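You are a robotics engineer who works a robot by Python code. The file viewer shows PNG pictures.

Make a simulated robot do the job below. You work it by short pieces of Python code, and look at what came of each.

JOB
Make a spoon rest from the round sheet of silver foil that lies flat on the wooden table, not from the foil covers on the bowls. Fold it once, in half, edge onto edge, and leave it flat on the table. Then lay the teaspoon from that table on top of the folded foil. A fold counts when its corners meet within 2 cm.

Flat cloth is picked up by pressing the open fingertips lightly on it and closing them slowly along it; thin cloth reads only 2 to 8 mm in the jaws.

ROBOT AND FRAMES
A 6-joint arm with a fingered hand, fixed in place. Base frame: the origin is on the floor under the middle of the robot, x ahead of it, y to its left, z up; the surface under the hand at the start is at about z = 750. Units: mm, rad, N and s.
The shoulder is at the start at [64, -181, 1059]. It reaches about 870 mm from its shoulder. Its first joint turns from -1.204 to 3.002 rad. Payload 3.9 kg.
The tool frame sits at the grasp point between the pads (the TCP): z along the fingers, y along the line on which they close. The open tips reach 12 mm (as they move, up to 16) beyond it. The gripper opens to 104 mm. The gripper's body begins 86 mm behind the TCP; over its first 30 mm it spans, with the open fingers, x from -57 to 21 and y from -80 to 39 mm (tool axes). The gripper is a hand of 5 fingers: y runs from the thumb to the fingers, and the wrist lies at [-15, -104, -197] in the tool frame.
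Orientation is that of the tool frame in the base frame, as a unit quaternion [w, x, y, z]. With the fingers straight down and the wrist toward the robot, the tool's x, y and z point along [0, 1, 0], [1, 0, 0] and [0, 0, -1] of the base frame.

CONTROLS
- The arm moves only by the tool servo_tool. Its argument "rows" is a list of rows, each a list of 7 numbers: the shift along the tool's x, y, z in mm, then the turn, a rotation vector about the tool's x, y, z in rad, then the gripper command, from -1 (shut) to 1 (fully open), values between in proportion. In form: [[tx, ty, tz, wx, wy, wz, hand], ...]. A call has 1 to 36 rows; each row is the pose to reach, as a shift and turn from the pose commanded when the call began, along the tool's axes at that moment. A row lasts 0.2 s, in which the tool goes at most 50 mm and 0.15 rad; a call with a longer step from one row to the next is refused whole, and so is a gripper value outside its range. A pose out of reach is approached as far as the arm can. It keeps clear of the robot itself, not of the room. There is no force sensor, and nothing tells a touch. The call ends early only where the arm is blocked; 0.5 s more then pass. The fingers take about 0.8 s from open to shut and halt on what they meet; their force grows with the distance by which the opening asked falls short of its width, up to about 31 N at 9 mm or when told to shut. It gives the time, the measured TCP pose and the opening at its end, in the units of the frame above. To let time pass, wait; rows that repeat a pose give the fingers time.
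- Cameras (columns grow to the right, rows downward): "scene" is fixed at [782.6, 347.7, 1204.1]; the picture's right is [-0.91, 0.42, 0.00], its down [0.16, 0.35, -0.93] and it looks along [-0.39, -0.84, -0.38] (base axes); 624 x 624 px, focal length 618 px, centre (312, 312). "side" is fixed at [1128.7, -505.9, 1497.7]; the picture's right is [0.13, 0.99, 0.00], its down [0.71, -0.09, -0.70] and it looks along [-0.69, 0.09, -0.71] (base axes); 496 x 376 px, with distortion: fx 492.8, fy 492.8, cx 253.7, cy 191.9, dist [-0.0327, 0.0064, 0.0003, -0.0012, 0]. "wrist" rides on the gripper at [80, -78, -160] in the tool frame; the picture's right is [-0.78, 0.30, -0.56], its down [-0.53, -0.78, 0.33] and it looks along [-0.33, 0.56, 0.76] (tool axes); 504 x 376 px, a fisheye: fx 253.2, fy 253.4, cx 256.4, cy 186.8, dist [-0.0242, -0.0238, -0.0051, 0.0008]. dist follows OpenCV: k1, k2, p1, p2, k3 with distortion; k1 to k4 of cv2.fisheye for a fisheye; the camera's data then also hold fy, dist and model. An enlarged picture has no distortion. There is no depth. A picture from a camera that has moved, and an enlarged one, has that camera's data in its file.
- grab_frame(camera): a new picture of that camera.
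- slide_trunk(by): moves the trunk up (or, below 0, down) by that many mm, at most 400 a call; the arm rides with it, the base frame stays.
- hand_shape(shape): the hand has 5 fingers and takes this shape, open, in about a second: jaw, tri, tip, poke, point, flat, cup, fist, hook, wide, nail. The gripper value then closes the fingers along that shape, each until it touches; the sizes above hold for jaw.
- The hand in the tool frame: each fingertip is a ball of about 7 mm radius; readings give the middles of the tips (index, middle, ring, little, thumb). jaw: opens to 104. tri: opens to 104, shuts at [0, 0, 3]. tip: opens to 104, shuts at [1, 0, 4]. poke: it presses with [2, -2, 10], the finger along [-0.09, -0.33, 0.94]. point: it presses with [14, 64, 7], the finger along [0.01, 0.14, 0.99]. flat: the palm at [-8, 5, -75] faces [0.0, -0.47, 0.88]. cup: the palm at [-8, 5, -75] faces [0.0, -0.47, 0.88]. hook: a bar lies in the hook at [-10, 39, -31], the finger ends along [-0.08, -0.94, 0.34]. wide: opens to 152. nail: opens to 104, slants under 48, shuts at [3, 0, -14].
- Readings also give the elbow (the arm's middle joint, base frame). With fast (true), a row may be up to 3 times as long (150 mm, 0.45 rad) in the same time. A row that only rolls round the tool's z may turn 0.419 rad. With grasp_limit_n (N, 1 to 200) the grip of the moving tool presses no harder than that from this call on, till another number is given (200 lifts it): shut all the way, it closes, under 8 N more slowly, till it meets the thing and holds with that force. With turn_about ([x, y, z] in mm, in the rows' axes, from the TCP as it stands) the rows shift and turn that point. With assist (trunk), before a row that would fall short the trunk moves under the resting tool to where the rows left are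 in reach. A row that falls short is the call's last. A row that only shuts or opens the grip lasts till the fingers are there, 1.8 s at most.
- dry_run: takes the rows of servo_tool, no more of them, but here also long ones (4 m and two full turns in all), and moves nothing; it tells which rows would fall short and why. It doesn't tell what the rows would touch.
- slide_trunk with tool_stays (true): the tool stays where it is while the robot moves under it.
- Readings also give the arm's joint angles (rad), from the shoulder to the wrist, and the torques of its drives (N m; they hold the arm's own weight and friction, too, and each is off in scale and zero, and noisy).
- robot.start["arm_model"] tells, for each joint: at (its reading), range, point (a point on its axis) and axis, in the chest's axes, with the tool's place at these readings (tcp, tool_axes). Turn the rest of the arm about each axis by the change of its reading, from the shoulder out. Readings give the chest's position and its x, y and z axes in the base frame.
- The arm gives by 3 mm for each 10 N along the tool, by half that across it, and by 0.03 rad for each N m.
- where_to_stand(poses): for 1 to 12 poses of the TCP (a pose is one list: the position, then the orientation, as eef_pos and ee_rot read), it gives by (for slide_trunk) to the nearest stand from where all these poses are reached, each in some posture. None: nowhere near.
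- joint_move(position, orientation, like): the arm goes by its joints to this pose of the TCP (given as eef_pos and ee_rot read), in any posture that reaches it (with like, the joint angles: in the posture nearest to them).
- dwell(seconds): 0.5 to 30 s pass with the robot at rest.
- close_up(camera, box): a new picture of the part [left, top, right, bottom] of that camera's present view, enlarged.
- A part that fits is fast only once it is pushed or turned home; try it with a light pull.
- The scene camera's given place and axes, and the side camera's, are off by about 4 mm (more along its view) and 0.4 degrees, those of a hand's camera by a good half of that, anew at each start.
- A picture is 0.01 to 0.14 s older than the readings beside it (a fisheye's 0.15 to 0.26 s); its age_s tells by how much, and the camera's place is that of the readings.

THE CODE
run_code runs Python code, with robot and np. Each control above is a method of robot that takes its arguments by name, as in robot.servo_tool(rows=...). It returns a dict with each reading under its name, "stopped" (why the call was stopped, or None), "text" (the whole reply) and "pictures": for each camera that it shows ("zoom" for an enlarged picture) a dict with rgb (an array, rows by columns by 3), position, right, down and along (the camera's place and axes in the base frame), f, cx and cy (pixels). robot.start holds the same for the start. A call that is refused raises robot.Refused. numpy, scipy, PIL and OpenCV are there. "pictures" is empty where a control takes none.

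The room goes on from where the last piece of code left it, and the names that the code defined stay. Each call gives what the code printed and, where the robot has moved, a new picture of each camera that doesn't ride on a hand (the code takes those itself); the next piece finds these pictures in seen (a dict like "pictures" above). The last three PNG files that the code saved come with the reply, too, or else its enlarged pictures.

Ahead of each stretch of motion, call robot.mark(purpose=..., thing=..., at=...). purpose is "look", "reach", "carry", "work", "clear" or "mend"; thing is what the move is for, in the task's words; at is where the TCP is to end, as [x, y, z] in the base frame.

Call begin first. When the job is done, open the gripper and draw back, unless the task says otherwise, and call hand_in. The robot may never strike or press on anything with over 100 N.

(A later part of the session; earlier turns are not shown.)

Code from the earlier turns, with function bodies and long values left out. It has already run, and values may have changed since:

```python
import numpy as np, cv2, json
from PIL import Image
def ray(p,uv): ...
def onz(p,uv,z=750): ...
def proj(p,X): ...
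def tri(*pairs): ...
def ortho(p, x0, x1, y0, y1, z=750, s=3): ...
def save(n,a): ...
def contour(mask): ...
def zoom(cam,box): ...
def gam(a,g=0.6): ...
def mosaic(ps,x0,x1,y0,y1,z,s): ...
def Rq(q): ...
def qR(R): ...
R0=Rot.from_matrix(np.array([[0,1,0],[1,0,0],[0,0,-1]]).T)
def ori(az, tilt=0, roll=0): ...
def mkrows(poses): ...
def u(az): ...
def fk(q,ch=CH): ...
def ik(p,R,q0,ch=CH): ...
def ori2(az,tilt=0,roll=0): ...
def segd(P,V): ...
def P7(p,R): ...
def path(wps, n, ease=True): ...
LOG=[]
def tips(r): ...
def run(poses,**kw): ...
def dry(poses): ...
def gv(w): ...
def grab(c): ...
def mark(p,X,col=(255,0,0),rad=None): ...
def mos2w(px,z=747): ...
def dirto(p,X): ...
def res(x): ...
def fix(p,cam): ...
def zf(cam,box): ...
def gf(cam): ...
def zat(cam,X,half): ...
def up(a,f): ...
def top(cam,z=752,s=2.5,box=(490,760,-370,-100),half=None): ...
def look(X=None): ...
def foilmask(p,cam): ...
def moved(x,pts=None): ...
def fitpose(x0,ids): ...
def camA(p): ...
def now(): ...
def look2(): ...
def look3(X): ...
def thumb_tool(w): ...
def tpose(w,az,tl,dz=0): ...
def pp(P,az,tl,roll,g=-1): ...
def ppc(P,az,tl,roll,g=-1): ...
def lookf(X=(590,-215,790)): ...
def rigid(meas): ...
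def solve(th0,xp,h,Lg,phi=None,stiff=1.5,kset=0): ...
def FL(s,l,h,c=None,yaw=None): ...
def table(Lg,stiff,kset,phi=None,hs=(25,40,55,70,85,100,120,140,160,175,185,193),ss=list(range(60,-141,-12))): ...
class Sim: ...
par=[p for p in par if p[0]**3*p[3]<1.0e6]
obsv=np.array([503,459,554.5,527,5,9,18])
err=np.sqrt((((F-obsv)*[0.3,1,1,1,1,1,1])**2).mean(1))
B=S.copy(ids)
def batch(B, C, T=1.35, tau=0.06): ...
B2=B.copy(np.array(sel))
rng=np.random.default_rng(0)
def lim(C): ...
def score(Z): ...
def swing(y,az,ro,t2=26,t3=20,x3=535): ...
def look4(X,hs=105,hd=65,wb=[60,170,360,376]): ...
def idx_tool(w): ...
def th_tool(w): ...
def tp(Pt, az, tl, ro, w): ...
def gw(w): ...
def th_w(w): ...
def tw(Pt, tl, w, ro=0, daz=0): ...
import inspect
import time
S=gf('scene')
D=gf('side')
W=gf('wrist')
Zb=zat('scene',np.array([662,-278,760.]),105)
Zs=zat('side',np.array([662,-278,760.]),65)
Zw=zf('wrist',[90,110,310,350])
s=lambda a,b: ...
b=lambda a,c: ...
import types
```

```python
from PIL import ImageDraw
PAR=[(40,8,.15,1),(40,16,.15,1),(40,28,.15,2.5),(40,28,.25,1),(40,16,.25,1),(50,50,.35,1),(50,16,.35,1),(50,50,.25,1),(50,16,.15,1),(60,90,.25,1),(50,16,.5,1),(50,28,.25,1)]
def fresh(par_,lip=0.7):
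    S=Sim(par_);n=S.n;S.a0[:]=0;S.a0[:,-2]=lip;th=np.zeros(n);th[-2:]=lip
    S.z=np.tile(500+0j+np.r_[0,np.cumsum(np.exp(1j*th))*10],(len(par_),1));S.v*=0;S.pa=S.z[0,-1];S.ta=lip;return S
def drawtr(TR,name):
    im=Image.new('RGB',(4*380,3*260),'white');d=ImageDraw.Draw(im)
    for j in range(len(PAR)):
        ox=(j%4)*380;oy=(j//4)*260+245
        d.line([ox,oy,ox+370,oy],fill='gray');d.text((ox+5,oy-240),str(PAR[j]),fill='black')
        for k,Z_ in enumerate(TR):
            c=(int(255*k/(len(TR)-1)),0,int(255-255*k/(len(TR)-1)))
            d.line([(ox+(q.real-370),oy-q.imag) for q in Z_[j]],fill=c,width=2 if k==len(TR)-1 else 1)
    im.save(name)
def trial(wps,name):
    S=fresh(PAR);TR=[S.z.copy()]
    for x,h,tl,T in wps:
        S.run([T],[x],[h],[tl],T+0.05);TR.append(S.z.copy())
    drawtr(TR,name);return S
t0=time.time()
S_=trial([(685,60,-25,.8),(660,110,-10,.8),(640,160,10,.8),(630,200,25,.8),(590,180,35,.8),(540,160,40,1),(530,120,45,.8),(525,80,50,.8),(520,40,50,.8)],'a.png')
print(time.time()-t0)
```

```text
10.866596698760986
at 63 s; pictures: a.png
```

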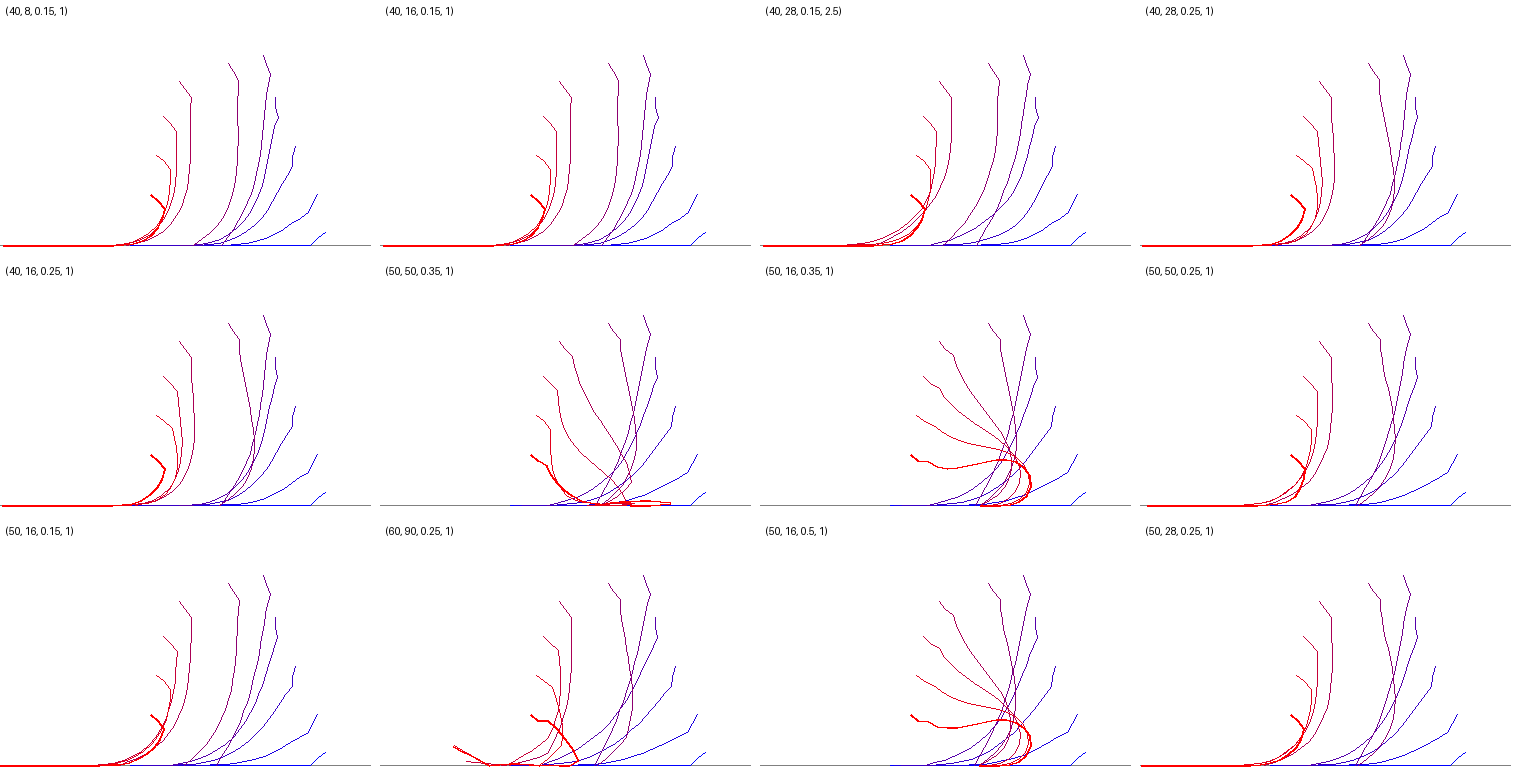

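```python
print(obsv)
names=[k_ for k_,v_ in list(globals().items()) if isinstance(v_,dict) and 'rgb' in v_]
print(names)
ims=[]
for k_ in names:
    a_=Image.fromarray(np.asarray(gam(globals()[k_]['rgb'],0.8)).astype(np.uint8)).convert('RGB');a_.thumbnail((250,250));c_=Image.new('RGB',(250,250));c_.paste(a_,(0,0));ImageDraw.Draw(c_).text((3,3),k_,fill='red');ims.append(c_)
n_=len(ims);M_=Image.new('RGB',(250*6,250*((n_+5)//6)))
for i,c_ in enumerate(ims): M_.paste(c_,((i%6)*250,(i//6)*250))
M_.save('a.png')
import os;print(os.listdir('.'))
```

```text
[503.  459.  554.5 527.    5.    9.   18. ]
['Z1', 'Z2', 'Z3', 'ZA', 'ZB', 'ZC', 'ZD', 'ZE', 'ZF', 'ZG', 'ZH', 'pa', 'pb', 'ZS', 'ZS2', 'W', 'W1', 'Za', 'Zb', 'Zw', 'Zw2', 'Zw3', 'Wn', 'S0f', 'Zs', 'A1', 'A2', 'Zn', 'Wf', 'Zp', 'Zb2', 'Zs2', 'S', 'Zq', 'D']
['now.json', '.link', '.new', 'a.png', '.mark', 'c.png', 'w.png', '.shown', 'printed.txt', 'pics', 'o.png', 'b.png']
at 63 s; pictures: a.png
```

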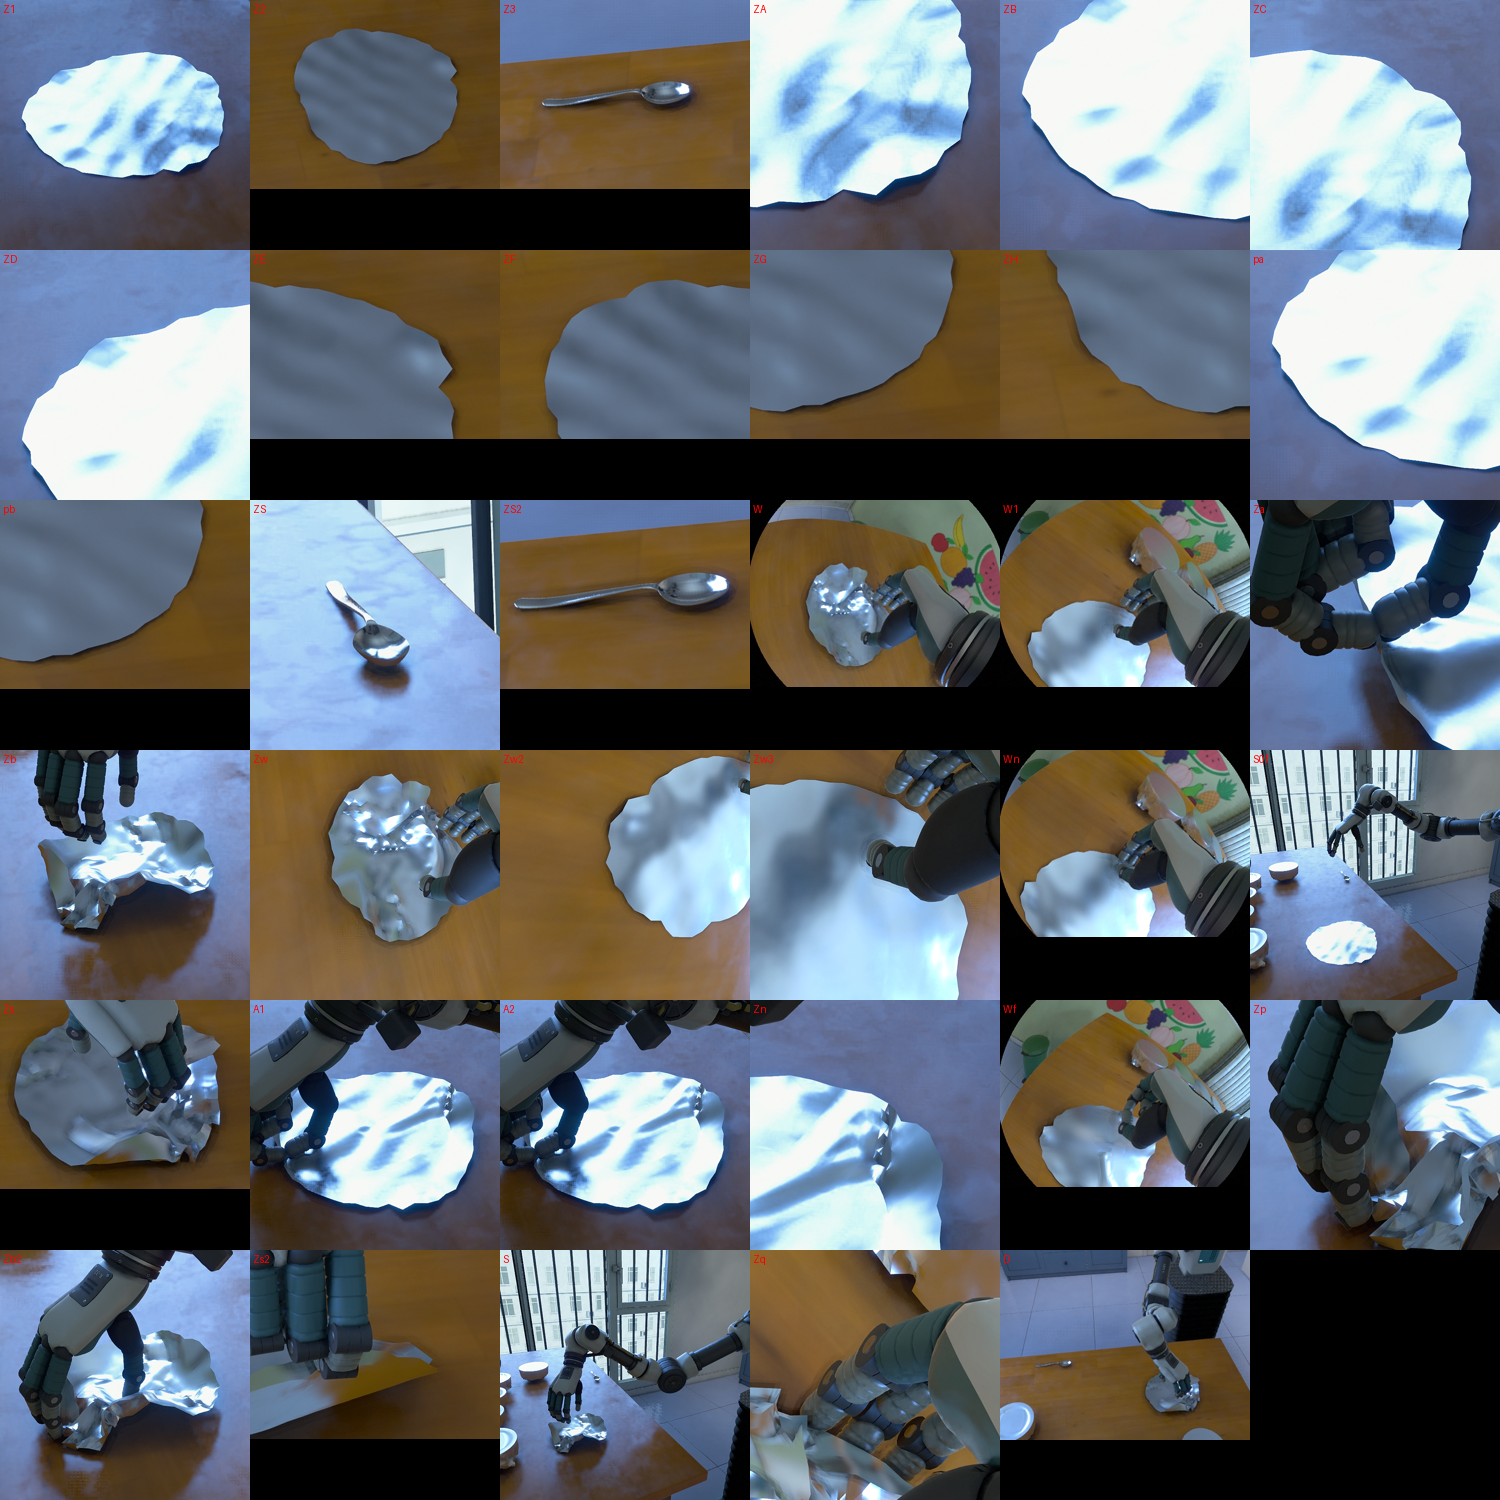

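```python
fs=sorted([f_ for f_ in os.listdir('pics') if f_.endswith('.png')],key=lambda f_:os.path.getmtime('pics/'+f_));print(len(fs));print(fs)
```

```text
327
['011_zoom.png', '171_side.png', '001_scene.png', '272_zoom.png', '321_scene.png', '336_scene.png', '157_wrist.png', '130_zoom.png', '106_side.png', '020_scene.png', '064_side.png', '337_zoom.png', '285_zoom.png', '040_side.png', '243_scene.png', '290_side.png', '344_side.png', '150_zoom.png', '071_scene.png', '142_zoom.png', '226_zoom.png', '240_side.png', '376_side.png', '004_zoom.png', '330_scene.png', '359_scene.png', '084_scene.png', '148_zoom.png', '302_zoom.png', '057_zoom.png', '090_side.png', '383_zoom.png', '104_scene.png', '342_scene.png', '168_side.png', '266_zoom.png', '163_zoom.png', '070_zoom.png', '134_zoom.png', '008_zoom.png', '347_side.png', '000_scene.png', '127_side.png', '140_side.png', '152_zoom.png', '368_scene.png', '214_scene.png', '109_zoom.png', '317_zoom.png', '005_zoom.png', '365_zoom.png', '319_scene.png', '370_side.png', '069_wrist.png', '028_side.png', '091_zoom.png', '156_zoom.png', '352_side.png', '169_scene.png', '237_zoom.png', '230_zoom.png', '044_side.png', '143_side.png', '087_side.png', '095_scene.png', '325_zoom.png', '056_scene.png', '292_zoom.png', '032_side.png', '089_zoom.png', '361_side.png', '151_scene.png', '110_scene.png', '164_scene.png', '375_zoom.png', '264_side.png', '371_zoom.png', '052_zoom.png', '273_zoom.png', '323_side.png', '119_scene.png', '167_zoom.png', '288_scene.png', '190_scene.png', '112_scene.png', '238_scene.png', '062_zoom.png', '079_scene.png', '221_zoom.png', '220_scene.png', '166_scene.png', '058_side.png', '258_side.png', '020_side.png', '262_scene.png', '356_scene.png', '355_scene.png', '101_scene.png', '231_side.png', '306_side.png', '347_scene.png',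 '125_side.png', '311_side.png', '012_zoom.png', '291_zoom.png', '294_scene.png', '045_zoom.png', '263_zoom.png', '229_scene.png', '306_scene.png', '092_zoom.png', '054_wrist.png', '265_zoom.png', '007_zoom.png', '179_side.png', '326_scene.png', '270_zoom.png', '001_side.png', '333_zoom.png', '293_scene.png', '190_side.png', '260_wrist.png', '096_zoom.png', '133_scene.png', '373_scene.png', '107_zoom.png', '140_scene.png', '239_zoom.png', '282_zoom.png', '145_scene.png', '206_scene.png', '103_scene.png', '009_zoom.png', '102_zoom.png', '278_scene.png', '232_zoom.png', '067_side.png', '165_zoom.png', '068_zoom.png', '296_side.png', '335_side.png', '297_zoom.png', '177_scene.png', '211_side.png', '235_zoom.png', '377_zoom.png', '126_zoom.png', '338_side.png', '135_side.png', '044_scene.png', '280_side.png', '234_side.png', '354_zoom.png', '369_zoom.png', '253_side.png', '051_scene.png', '223_zoom.png', '256_scene.png', '135_scene.png', '088_scene.png', '014_zoom.png', '000_wrist.png', '065_scene.png', '121_zoom.png', '385_zoom.png', '207_zoom.png', '098_zoom.png', '358_zoom.png', '215_zoom.png', '284_scene.png', '203_side.png', '073_side.png', '233_wrist.png', '174_zoom.png', '059_zoom.png', '276_side.png', '114_side.png', '319_side.png', '322_zoom.png', '259_zoom.png', '047_zoom.png', '111_zoom.png', '351_zoom.png', '281_zoom.png', '261_side.png', '289_zoom.png', '063_zoom.png', '094_zoom.png', '286_zoom.png', '234_scene.png', '315_zoom.png', '210_wrist.png', '362_zoom.png', '153_scene.png', '269_scene.png', '074_zoom.png', '379_scene.png', '115_zoom.png', '105_zoom.png', '304_zoom.png', '257_zoom.png', '334_zoom.png', '283_side.png', '120_zoom.png', '093_scene.png', '113_zoom.png', '028_scene.png', '241_zoom.png', '128_zoom.png', '311_scene.png', '373_side.png', '384_side.png',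 '053_zoom.png', '293_side.png', '076_scene.png', '378_zoom.png', '048_zoom.png', '374_scene.png', '081_scene.png', '032_scene.png', '276_scene.png', '122_scene.png', '382_scene.png', '055_scene.png', '208_side.png', '154_zoom.png', '055_side.png', '149_scene.png', '100_zoom.png', '211_scene.png', '176_zoom.png', '137_zoom.png', '046_zoom.png', '141_scene.png', '078_zoom.png', '274_scene.png', '343_zoom.png', '129_scene.png', '357_zoom.png', '222_side.png', '301_scene.png', '175_side.png', '123_scene.png', '353_zoom.png', '170_zoom.png', '049_zoom.png', '158_scene.png', '225_side.png', '173_scene.png', '077_zoom.png', '103_side.png', '346_zoom.png', '332_side.png', '043_wrist.png', '318_zoom.png', '253_scene.png', '079_side.png', '381_wrist.png', '236_scene.png', '147_side.png', '139_zoom.png', '364_scene.png', '295_zoom.png', '355_side.png', '225_scene.png', '339_zoom.png', '006_zoom.png', '161_zoom.png', '360_zoom.png', '138_scene.png', '350_scene.png', '363_zoom.png', '261_scene.png', '064_scene.png', '159_zoom.png', '274_side.png', '155_scene.png', '108_side.png', '172_zoom.png', '010_zoom.png', '212_wrist.png', '013_zoom.png', '040_scene.png', '224_wrist.png', '326_side.png', '314_scene.png', '066_zoom.png', '335_scene.png', '243_side.png', '080_wrist.png', '283_scene.png', '132_zoom.png', '082_zoom.png', '316_side.png', '003_zoom.png', '203_scene.png', '216_side.png', '168_scene.png', '345_zoom.png', '271_side.png', '087_scene.png', '372_zoom.png', '072_zoom.png', '180_zoom.png', '303_side.png', '217_zoom.png', '002_zoom.png', '324_zoom.png', '279_zoom.png', '097_side.png', '085_zoom.png', '298_zoom.png', '122_side.png', '209_zoom.png', '213_zoom.png', '144_zoom.png', '386_zoom.png', '146_zoom.png', '124_zoom.png', '178_zoom.png', '061_scene.png', '305_zoom.png', '380_side.png',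 '160_side.png', '000_side.png', '086_zoom.png', '331_zoom.png']
at 63 s; pictures: none, as the robot has not moved
```

```python
zs_=sorted([f_ for f_ in fs if 'zoom' in f_ and 135<=int(f_[:3])<=346])
def sheet(L,name,sz=250,nc=6):
    M_=Image.new('RGB',(sz*nc,sz*((len(L)+nc-1)//nc)))
    for i,f_ in enumerate(L):
        a_=Image.open('pics/'+f_).convert('RGB');a_.thumbnail((sz,sz));ImageDraw.Draw(a_).text((3,3),f_,fill='red');M_.paste(a_,((i%nc)*sz,(i//nc)*sz))
    M_.save(name)
print(len(zs_))
sheet(zs_[:36],'a.png');sheet(zs_[36:72],'b.png')
```

```text
71
at 63 s; pictures: a.png, b.png
```

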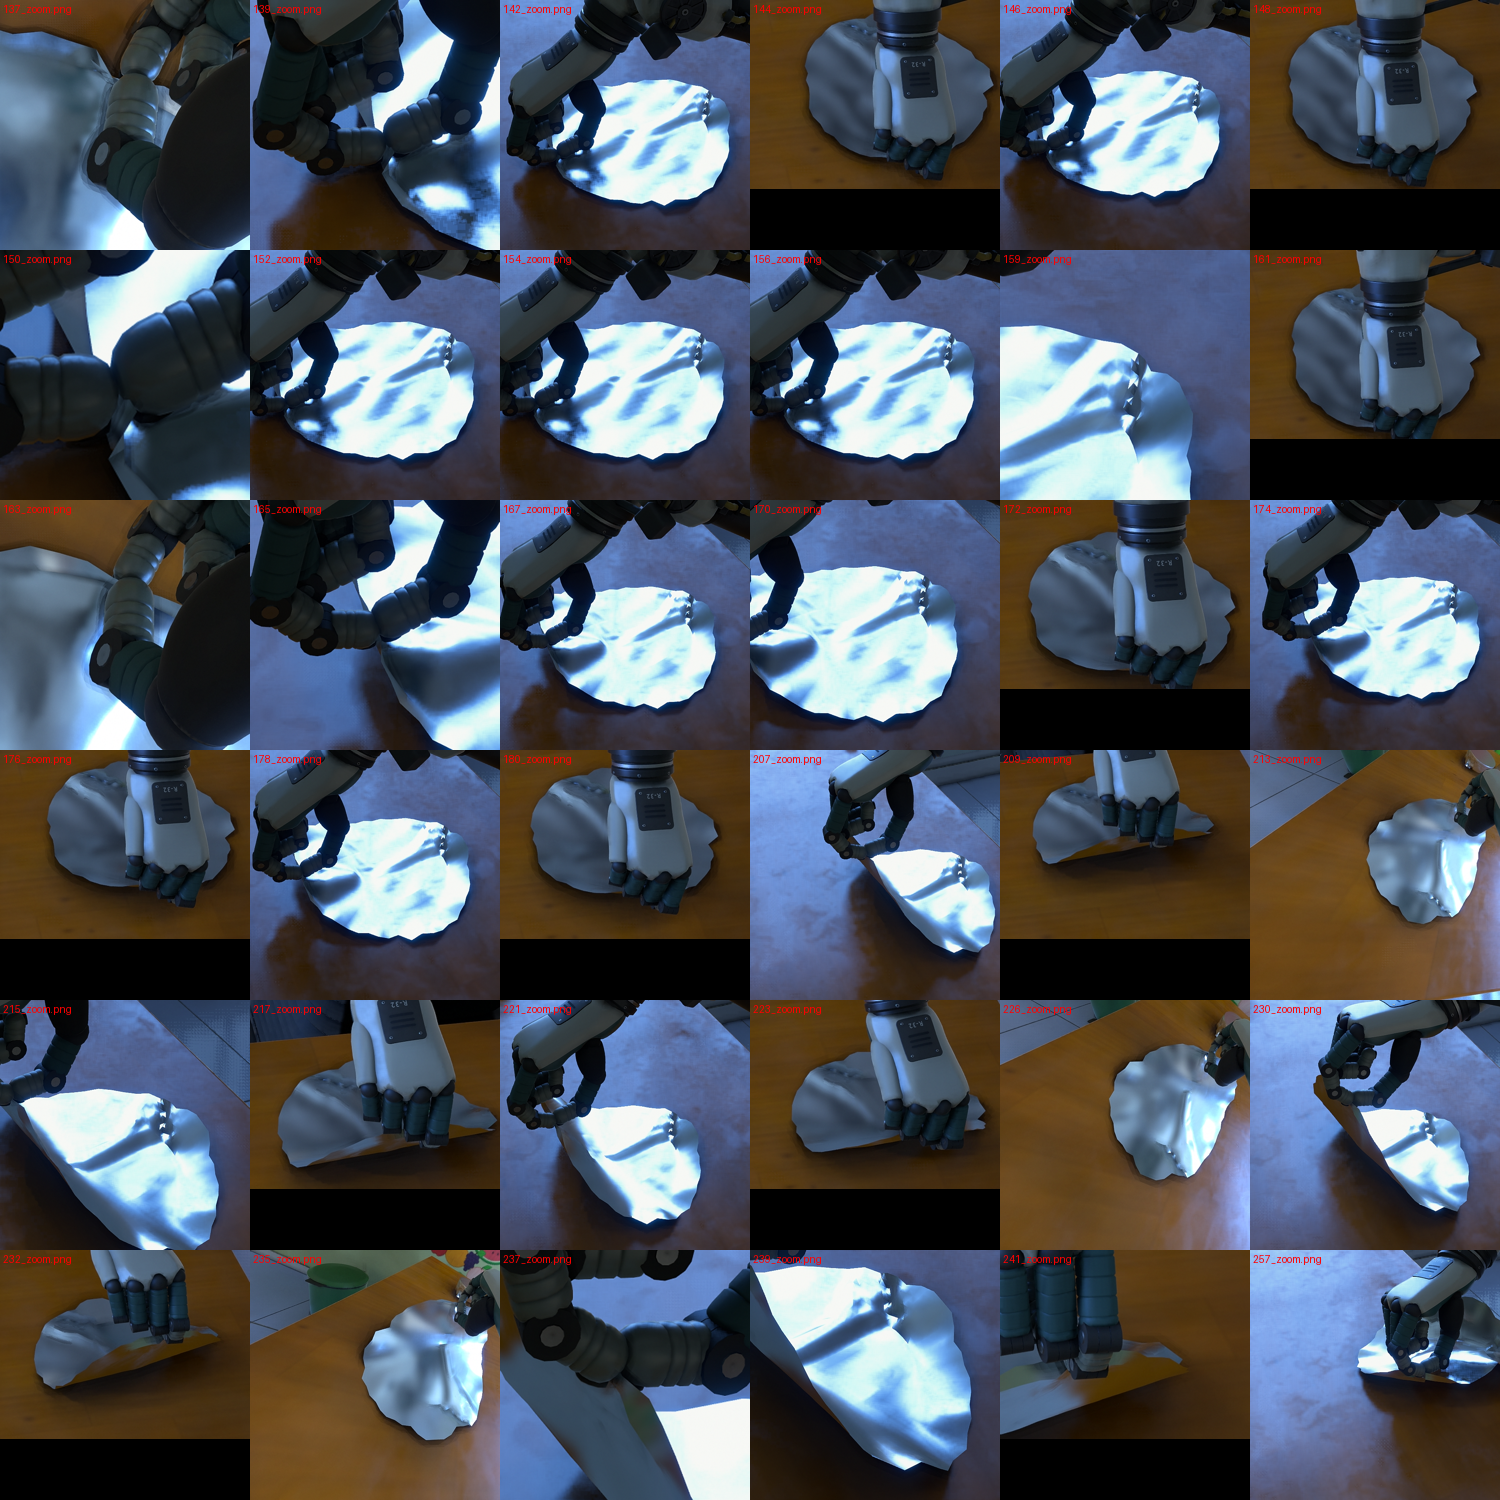

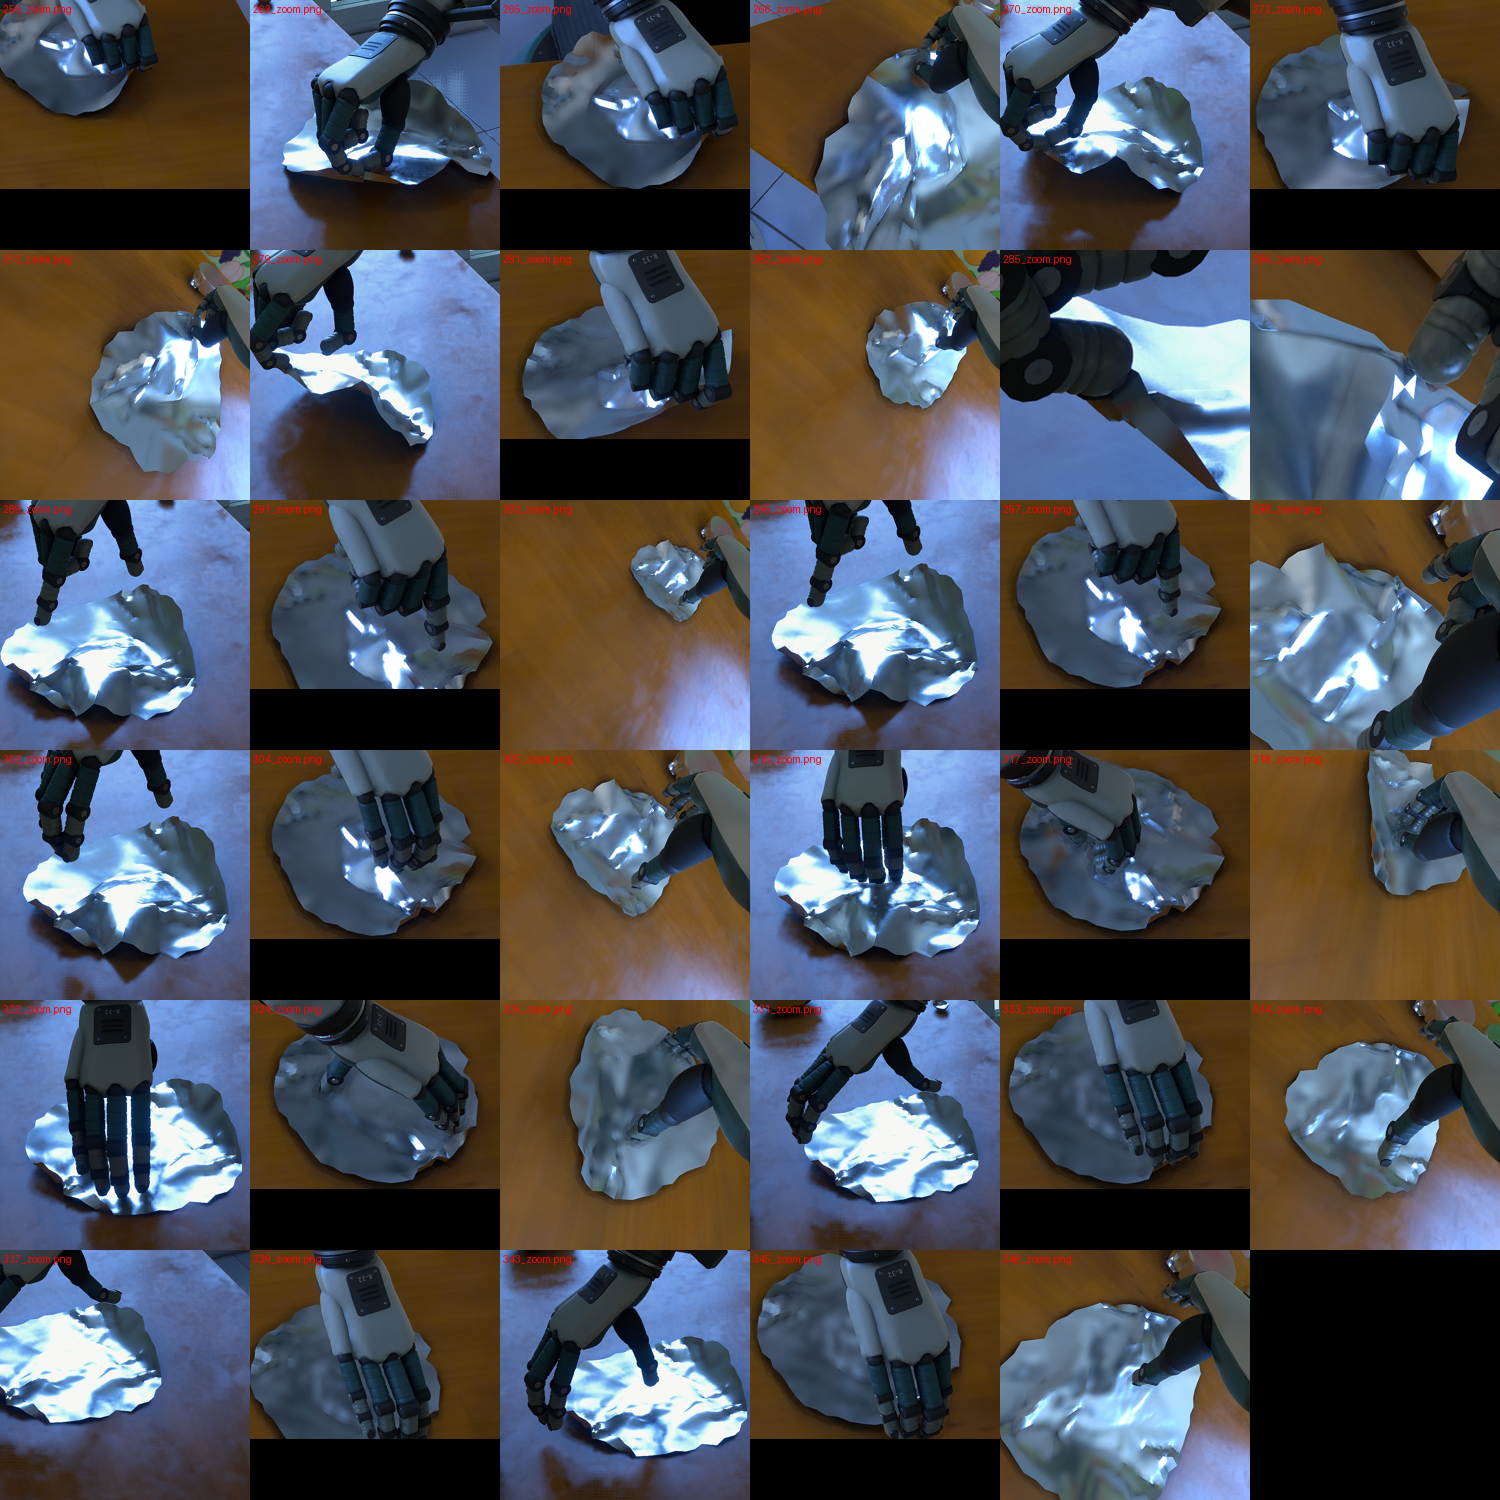

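```python
sheet(['207_zoom.png','221_zoom.png','230_zoom.png','239_zoom.png','232_zoom.png','279_zoom.png'],'a.png',520,3)
zz=sorted([f_ for f_ in fs if 'zoom' in f_ and 343<=int(f_[:3])<=366]);print(zz)
sheet(zz[:12],'b.png',400,4)
```

```text
['343_zoom.png', '345_zoom.png', '346_zoom.png', '351_zoom.png', '353_zoom.png', '354_zoom.png', '357_zoom.png', '358_zoom.png', '360_zoom.png', '362_zoom.png', '363_zoom.png', '365_zoom.png']
at 63 s; pictures: a.png, b.png
```

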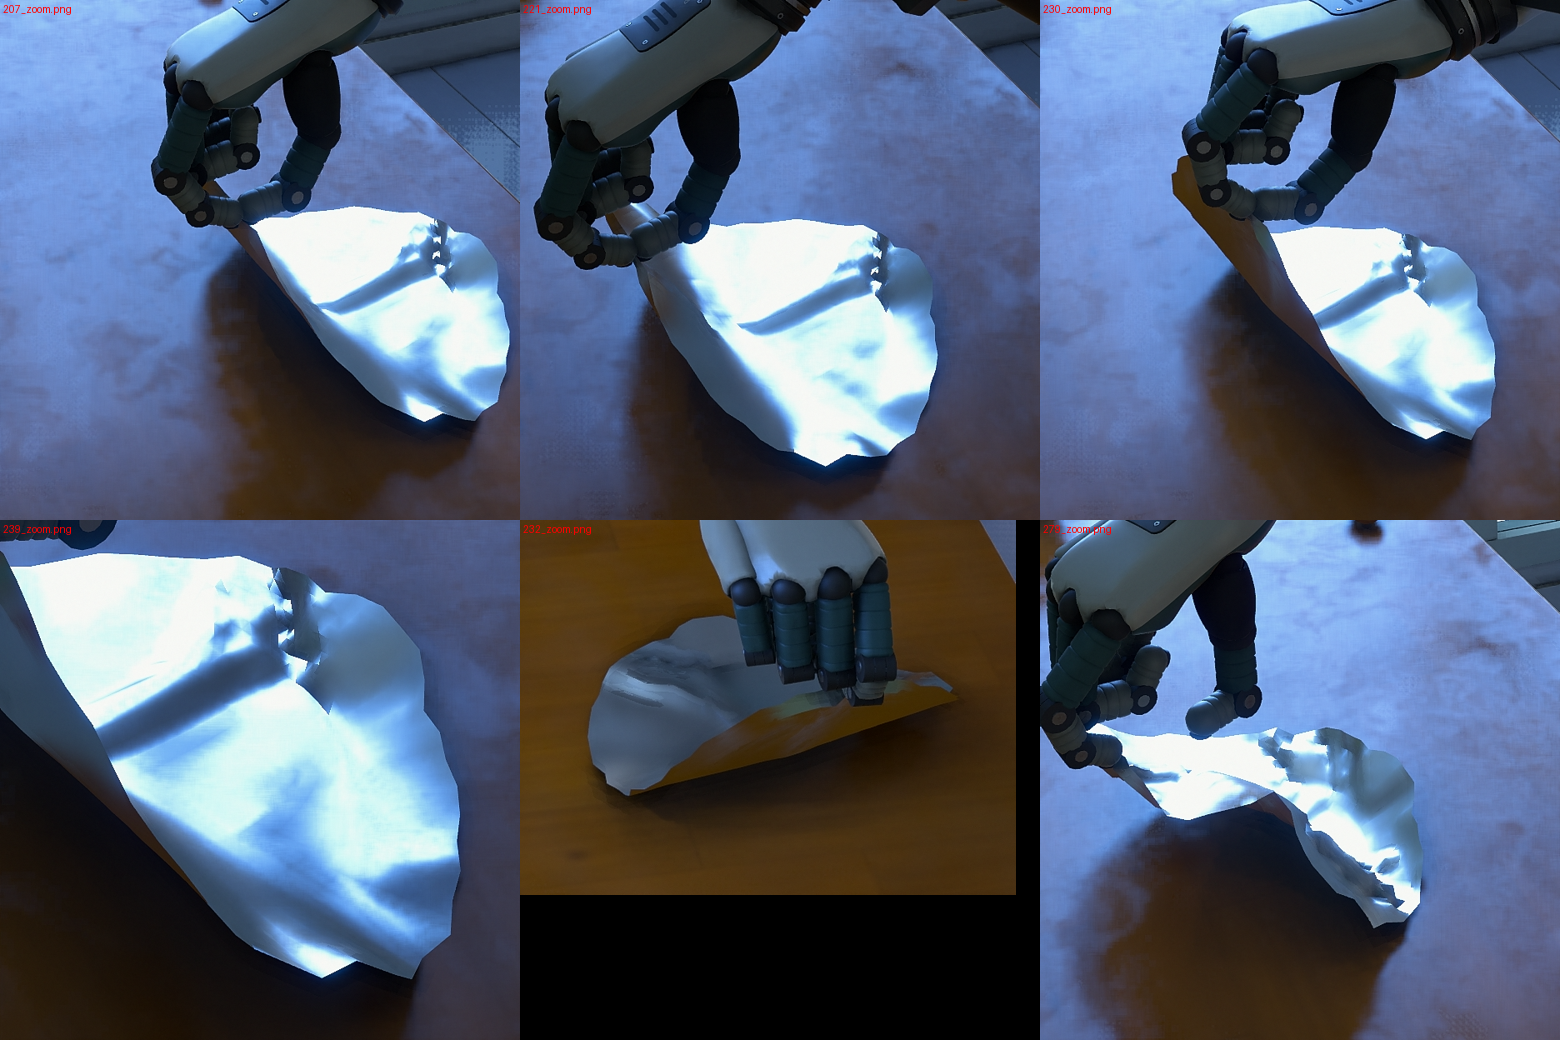

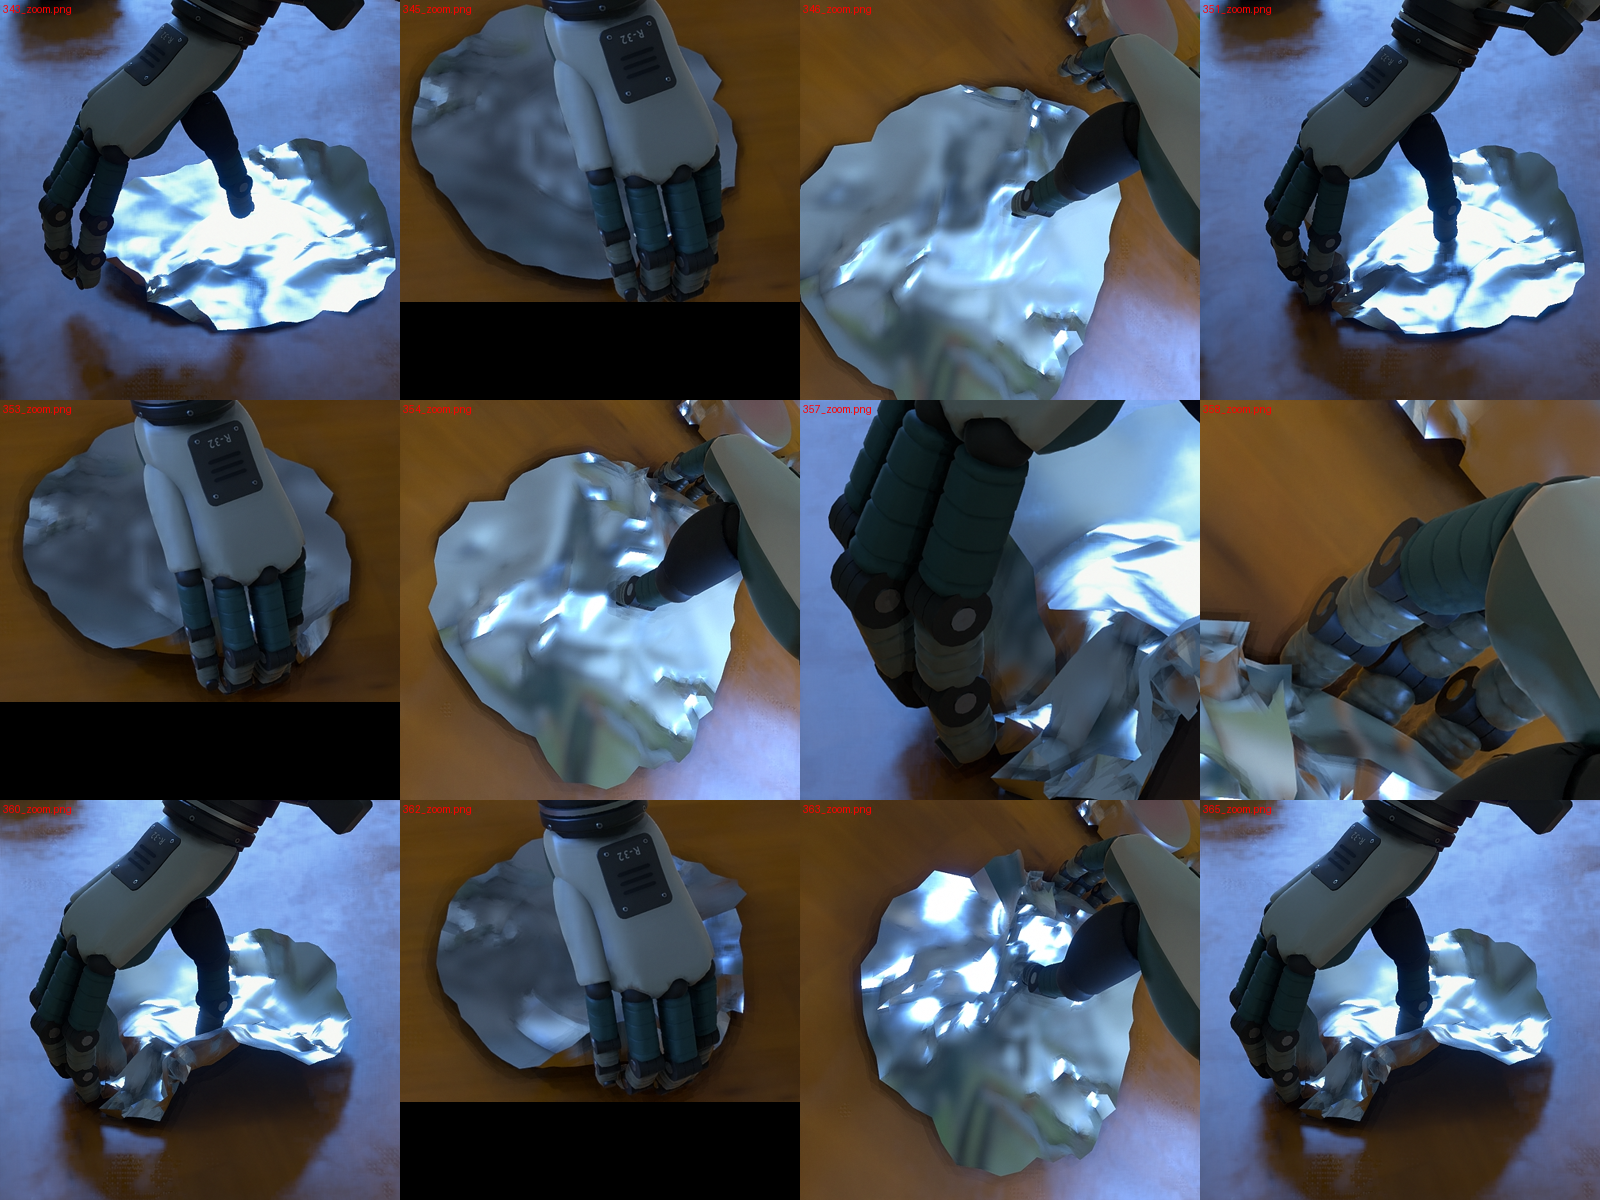

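```python
f4=np.float32
class Ch:
    # planar chain; columns are independent trials. par: Lg, yield length, mu, clamp factor, weak-centre factor
    def __init__(S,par,n,th,x0):
        par=np.array(par,float);S.par=par;S.n=n;s=np.arange(n+1)*10.;w=2*np.sqrt(np.maximum(103**2-(s-100)**2,1));m=w*10;m[[0,-1]]*=0.7;S.m=m
        Lg,my,mu,cf,st=par.T
        fac=np.ones((n-1,len(par)));fac[:]=np.where(np.abs(s[1:-1]-100)>15,1,0)[:,None]*(st-1)+1;fac[-1]=cf;fac[-2]=(1+cf)/2
        S.kb=(9810*Lg**3*w[1:-1,None]/10*fac).astype(f4);S.ay=(10*my**2/Lg**3).astype(f4);S.mu=mu.astype(f4)
        z=x0+np.r_[0,np.cumsum(np.exp(1j*th))*10];z=z-1j*z.imag.min()
        S.x=np.tile(z.real[:,None],(1,len(par))).astype(f4);S.y=np.tile(z.imag[:,None],(1,len(par))).astype(f4);S.vx=S.x*0;S.vy=S.x*0
        S.a0=np.tile(np.diff(th)[:,None],(1,len(par))).astype(f4);S.g=np.tile(np.array([z[-1].real,z[-1].imag,th[-1]])[:,None],(1,len(par)))
        S.ks=((m[1:]+m[:-1])/2*1300**2)[:,None].astype(f4)
    def take(S,ids):
        import copy;T=copy.copy(S);T.par=S.par[ids]
        for k in('kb','x','y','vx','vy','a0','g'): setattr(T,k,getattr(S,k)[:,ids].copy())
        T.ay=S.ay[ids];T.mu=S.mu[ids];return T
    def go(S,g1,T,dt=3e-4,ease=False):
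        n=int(T/dt);x,y,vx,vy,a0,kb,ay,mu,ks=S.x,S.y,S.vx,S.vy,S.a0,S.kb,S.ay,S.mu,S.ks;im=(dt/S.m)[:,None].astype(f4);q=np.zeros_like(x[1:]);g0=S.g;g1=np.array(g1,float).reshape(3,-1)+0*g0
        for i in range(n):
            ex=x[1:]-x[:-1];ey=y[1:]-y[:-1];l=np.sqrt(ex*ex+ey*ey);ex/=l;ey/=l;ux=vx[1:]-vx[:-1];uy=vy[1:]-vy[:-1]
            an=np.arctan2(ex[:-1]*ey[1:]-ey[:-1]*ex[1:],ex[:-1]*ex[1:]+ey[:-1]*ey[1:]);el=np.minimum(np.maximum(an-a0,-ay),ay);a0=an-el
            om=(uy*ex-ux*ey)/l;M=kb*(el+1e-4*(om[1:]-om[:-1]));q[:-1]=M;q[-1]=0;q[1:]-=M;q/=l
            ft=-ks*(l-10+1e-4*(ux*ex+uy*ey));fx=ex*ft-ey*q;fy=ey*ft+ex*q
            vx*=1-4*dt;vy*=1-4*dt;vy-=9810*dt
            vx[1:]+=fx*im[1:];vx[:-1]-=fx*im[:-1];vy[1:]+=fy*im[1:];vy[:-1]-=fy*im[:-1]
            jn=np.minimum(np.maximum(-y/dt-vy,0),np.maximum(-vy,0)+20);vy+=jn;jn*=mu;vx-=np.minimum(np.maximum(vx,-jn),jn)
            t=(i+1)/n
            if ease: t=0.5-0.5*np.cos(np.pi*t)
            g=g0+(g1-g0)*t
            vx[-1]=(g[0]-x[-1])/dt;vy[-1]=(g[1]-y[-1])/dt;vx[-2]=(g[0]-10*np.cos(g[2])-x[-2])/dt;vy[-2]=(g[1]-10*np.sin(g[2])-y[-2])/dt
            x+=dt*vx;y+=dt*vy
        S.a0=a0;S.g=g1
PP=[(Lg,my,mu,cf,st) for Lg in(35,42,50,60,72,90) for my in(30,38,46,55,65,80,120) for mu in(.12,.2,.3,.4,.55) for cf in(.5,1,1.6) for st in(1,1.8)]
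th_=np.zeros(20);th_[:2]=-0.55;th_[-1]=1.55
A_=Ch(PP,20,th_,498-600.);t0=time.time();O_=[]
for g_,T_ in[((82.13,34,np.radians(92)),1.0),((4.65,84,np.radians(100)),1.6),((105.9,81,np.radians(100)),1.6),((48,100,np.radians(123)),1.6)]:
    A_.go(g_,T_,ease=True);A_.go(g_,0.3);O_.append((A_.x.copy()+600,A_.y.copy()))
pred=np.array([o[0][0] for o in O_]+[o[1][10] for o in O_[1:]]).T
e_=np.sqrt((((pred-obsv)*[.5,1,1,1,1,1,1])**2).mean(1));e_=np.nan_to_num(e_,nan=99)
print(time.time()-t0)
for i in np.argsort(e_)[:45]: print(PP[i],e_[i].round(1),pred[i].round(0))
```

```text
31.085787534713745
(42, 38, 0.12, 0.5, 1) 3.3 [500. 459. 554. 527.   4.   5.  11.]
(42, 46, 0.12, 0.5, 1) 3.4 [500. 458. 553. 525.   4.   5.  11.]
(42, 55, 0.2, 0.5, 1) 3.5 [499. 459. 551. 527.   4.   6.  10.]
(42, 38, 0.12, 1, 1) 3.6 [499. 456. 552. 524.   5.   5.  11.]
(50, 38, 0.12, 0.5, 1) 3.6 [499. 459. 555. 530.   4.   5.  10.]
(50, 55, 0.3, 0.5, 1) 3.7 [499. 456. 549. 526.   5.   8.  11.]
(72, 46, 0.2, 0.5, 1) 3.7 [498. 458. 554. 530.   5.   5.  10.]
(42, 55, 0.12, 0.5, 1) 3.8 [499. 456. 552. 522.   5.   6.  11.]
(42, 46, 0.2, 1, 1) 3.8 [499. 456. 550. 524.   5.   7.  11.]
(35, 46, 0.12, 1, 1) 3.8 [500. 458. 553. 525.   3.   4.  10.]
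(42, 46, 0.2, 0.5, 1.8) 3.8 [499. 457. 551. 526.   4.   6.  10.]
(35, 38, 0.12, 1.6, 1) 3.9 [499. 457. 552. 525.   4.   5.  10.]
(50, 38, 0.12, 1, 1) 3.9 [499. 455. 552. 526.   5.   6.  10.]
(42, 65, 0.2, 0.5, 1) 3.9 [499. 456. 550. 523.   5.   7.  11.]
(42, 46, 0.2, 0.5, 1) 3.9 [499. 461. 553. 530.   3.   5.  10.]
(42, 38, 0.2, 1.6, 1) 3.9 [499. 455. 550. 524.   5.   7.  11.]
(42, 38, 0.2, 1, 1) 3.9 [499. 459. 552. 530.   4.   6.   9.]
(35, 120, 0.12, 1, 1) 3.9 [500. 456. 552. 523.   4.   5.  10.]
(35, 80, 0.12, 1, 1) 3.9 [500. 456. 552. 523.   4.   5.  10.]
(35, 65, 0.12, 1, 1) 3.9 [500. 456. 552. 523.   4.   5.  10.]
(35, 55, 0.12, 1, 1) 3.9 [500. 456. 552. 523.   4.   5.  10.]
(35, 65, 0.12, 0.5, 1) 3.9 [500. 460. 554. 527.   3.   4.   9.]
(35, 80, 0.12, 0.5, 1) 3.9 [500. 460. 554. 527.   3.   4.   9.]
(35, 120, 0.12, 0.5, 1) 3.9 [500. 460. 554. 527.   3.   4.   9.]
(50, 46, 0.2, 0.5, 1) 3.9 [499. 455. 550. 522.   6.   8.  12.]
(35, 120, 0.2, 1.6, 1) 4.0 [499. 457. 550. 525.   4.   7.  10.]
(35, 65, 0.2, 1.6, 1) 4.0 [499. 457. 550. 525.   4.   7.  10.]
(35, 46, 0.2, 1.6, 1) 4.0 [499. 457. 550. 525.   4.   7.  10.]
(35, 55, 0.2, 1.6, 1) 4.0 [499. 457. 550. 525.   4.   7.  10.]
(35, 80, 0.2, 1.6, 1) 4.0 [499. 457. 550. 525.   4.   7.  10.]
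(42, 38, 0.12, 0.5, 1.8) 4.0 [499. 457. 553. 528.   4.   4.   9.]
(35, 120, 0.2, 1, 1) 4.1 [499. 459. 551. 528.   3.   6.   9.]
(35, 55, 0.2, 1, 1) 4.1 [499. 459. 551. 528.   3.   6.   9.]
(35, 65, 0.2, 1, 1) 4.1 [499. 459. 551. 528.   3.   6.   9.]
(35, 80, 0.2, 1, 1) 4.1 [499. 459. 551. 528.   3.   6.   9.]
(60, 46, 0.2, 0.5, 1.8) 4.1 [498. 456. 552. 529.   4.   5.   9.]
(35, 80, 0.12, 0.5, 1.8) 4.1 [500. 457. 552. 525.   3.   4.   9.]
(35, 120, 0.12, 0.5, 1.8) 4.1 [500. 457. 552. 525.   3.   4.   9.]
(35, 65, 0.12, 0.5, 1.8) 4.1 [500. 457. 552. 525.   3.   4.   9.]
(42, 55, 0.2, 0.5, 1.8) 4.1 [499. 456. 550. 523.   4.   6.  10.]
(35, 55, 0.12, 0.5, 1.8) 4.1 [500. 458. 553. 526.   3.   4.   9.]
(35, 55, 0.12, 0.5, 1) 4.1 [500. 460. 554. 528.   3.   4.   9.]
(42, 46, 0.12, 0.5, 1.8) 4.1 [499. 455. 551. 522.   5.   5.  11.]
(42, 120, 0.3, 0.5, 1) 4.2 [499. 457. 548. 528.   4.   8.  10.]
(42, 80, 0.3, 0.5, 1) 4.2 [499. 457. 548. 528.   4.   8.  10.]
at 63 s; pictures: none, as the robot has not moved
```

```python
EN=[(42,38,.15,.7,1),(42,55,.2,.7,1),(50,55,.3,.7,1),(72,46,.2,.7,1),(50,46,.2,1,1),(42,46,.2,1,1),(60,46,.2,.7,1.8),(50,46,.25,.7,1.4)]
th_=np.zeros(19);th_[-2:]=[0.6,1.1]
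E0=Ch(EN,19,th_,-100.);E0.go(E0.g[:,0],0.3)
def rollout(C,T=0.55,base=None):
    base=base or E0;nc,nw,_=C.shape;nm=len(base.par);A=base.take(np.tile(np.arange(nm),nc));TR=[]
    for k in range(nw):
        g=np.repeat(C[:,k].T,nm,axis=1).copy();g[2]=np.radians(90+g[2]);A.go(g,T,dt=4e-4);TR.append(A.x+1j*A.y)
    return np.array(TR).reshape(nw,-1,nc,nm)
def cost(TR):
    z=TR[-1];ang=np.unwrap(np.angle(np.diff(z,axis=0)),axis=0)
    tgt=np.where(np.arange(19)<10,0,2.8)[:,None,None]
    return np.nan_to_num(np.sqrt(((ang-tgt)**2).mean(0)),nan=9)
def cem(mean,sd,its,nc=70):
    for it in range(its):
        C=mean+sd*rng.standard_normal((nc,)+mean.shape);C[0]=mean
        C[:,:,2]=np.clip(C[:,:,2],-25,55);C[:,:,1]=np.clip(C[:,:,1],25,230);C[:,-1,1]=30
        c=cost(rollout(C));sc=c.mean(1);el=np.argsort(sc)[:nc//6]
        mean=C[el].mean(0);sd=0.6*sd+0.4*C[el].std(0)*1.15
        print(it,sc[0].round(2),sc[el[0]].round(2),c[el[0]].round(2))
    return mean,sd
rng=np.random.default_rng(1)
mA=np.array([(70,90,-25),(60,170,-20),(55,192,10),(25,185,40),(5,165,55),(-5,130,55),(-10,95,55),(-15,60,55),(-15,30,55)],float);sA=np.tile([14,8,12.],(9,1))
t0=time.time();mA,sA=cem(mA,sA,14);print(time.time()-t0);print(mA.round(0))
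def drawE(TR,name,par_):
    im=Image.new('RGB',(4*380,2*260),'white');d=ImageDraw.Draw(im)
    for j in range(len(par_)):
        ox=(j%4)*380;oy=(j//4)*260+245;d.line([ox,oy,ox+370,oy],fill='gray');d.text((ox+5,oy-240),str(par_[j]),fill='black')
        for k in range(len(TR)):
            c=(int(255*k/(len(TR)-1)),0,int(255-255*k/(len(TR)-1)));d.line([(ox+q.real+220,oy-q.imag) for q in TR[k,:,0,j]],fill=c,width=2 if k==len(TR)-1 else 1)
    im.save(name)
drawE(rollout(mA[None]),'a.png',EN)
```

```text
0 2.12 1.2 [1.62 1.61 0.96 1.14 1.21 1.61 0.72 0.75]
1 2.08 1.08 [0.9  1.61 1.09 1.39 1.46 1.16 0.55 0.49]
2 2.76 0.94 [0.7  1.62 0.89 0.91 0.46 1.63 0.56 0.78]
3 2.74 0.99 [1.11 1.6  0.66 0.76 0.72 1.58 0.6  0.88]
4 3.2 0.82 [0.88 1.61 0.43 0.46 0.64 1.43 0.66 0.45]
5 0.88 0.64 [0.23 1.62 0.24 0.65 0.6  0.73 0.59 0.5 ]
6 0.78 0.58 [0.31 1.46 0.43 0.45 0.45 0.48 0.57 0.49]
7 0.64 0.44 [0.19 0.87 0.36 0.43 0.25 0.37 0.59 0.46]
8 0.52 0.39 [0.37 0.28 0.43 0.43 0.36 0.35 0.49 0.44]
9 0.39 0.35 [0.23 0.65 0.24 0.33 0.22 0.19 0.5  0.4 ]
10 0.37 0.36 [0.39 0.27 0.26 0.48 0.22 0.3  0.51 0.42]
11 0.39 0.31 [0.24 0.33 0.27 0.44 0.21 0.18 0.47 0.35]
12 0.36 0.34 [0.23 0.65 0.21 0.36 0.19 0.17 0.48 0.44]
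13 0.33 0.28 [0.19 0.26 0.22 0.33 0.15 0.13 0.5  0.47]
120.71427392959595
[[ 58.  93. -12.]
 [ 30. 171. -19.]
 [142. 189. -18.]
 [-22. 206.  10.]
 [ 13. 161.  50.]
 [ 38. 110.  24.]
 [ 55. 114.  47.]
 [-87.  34.  48.]
 [-35.  30.  45.]]
at 63 s; pictures: a.png
```

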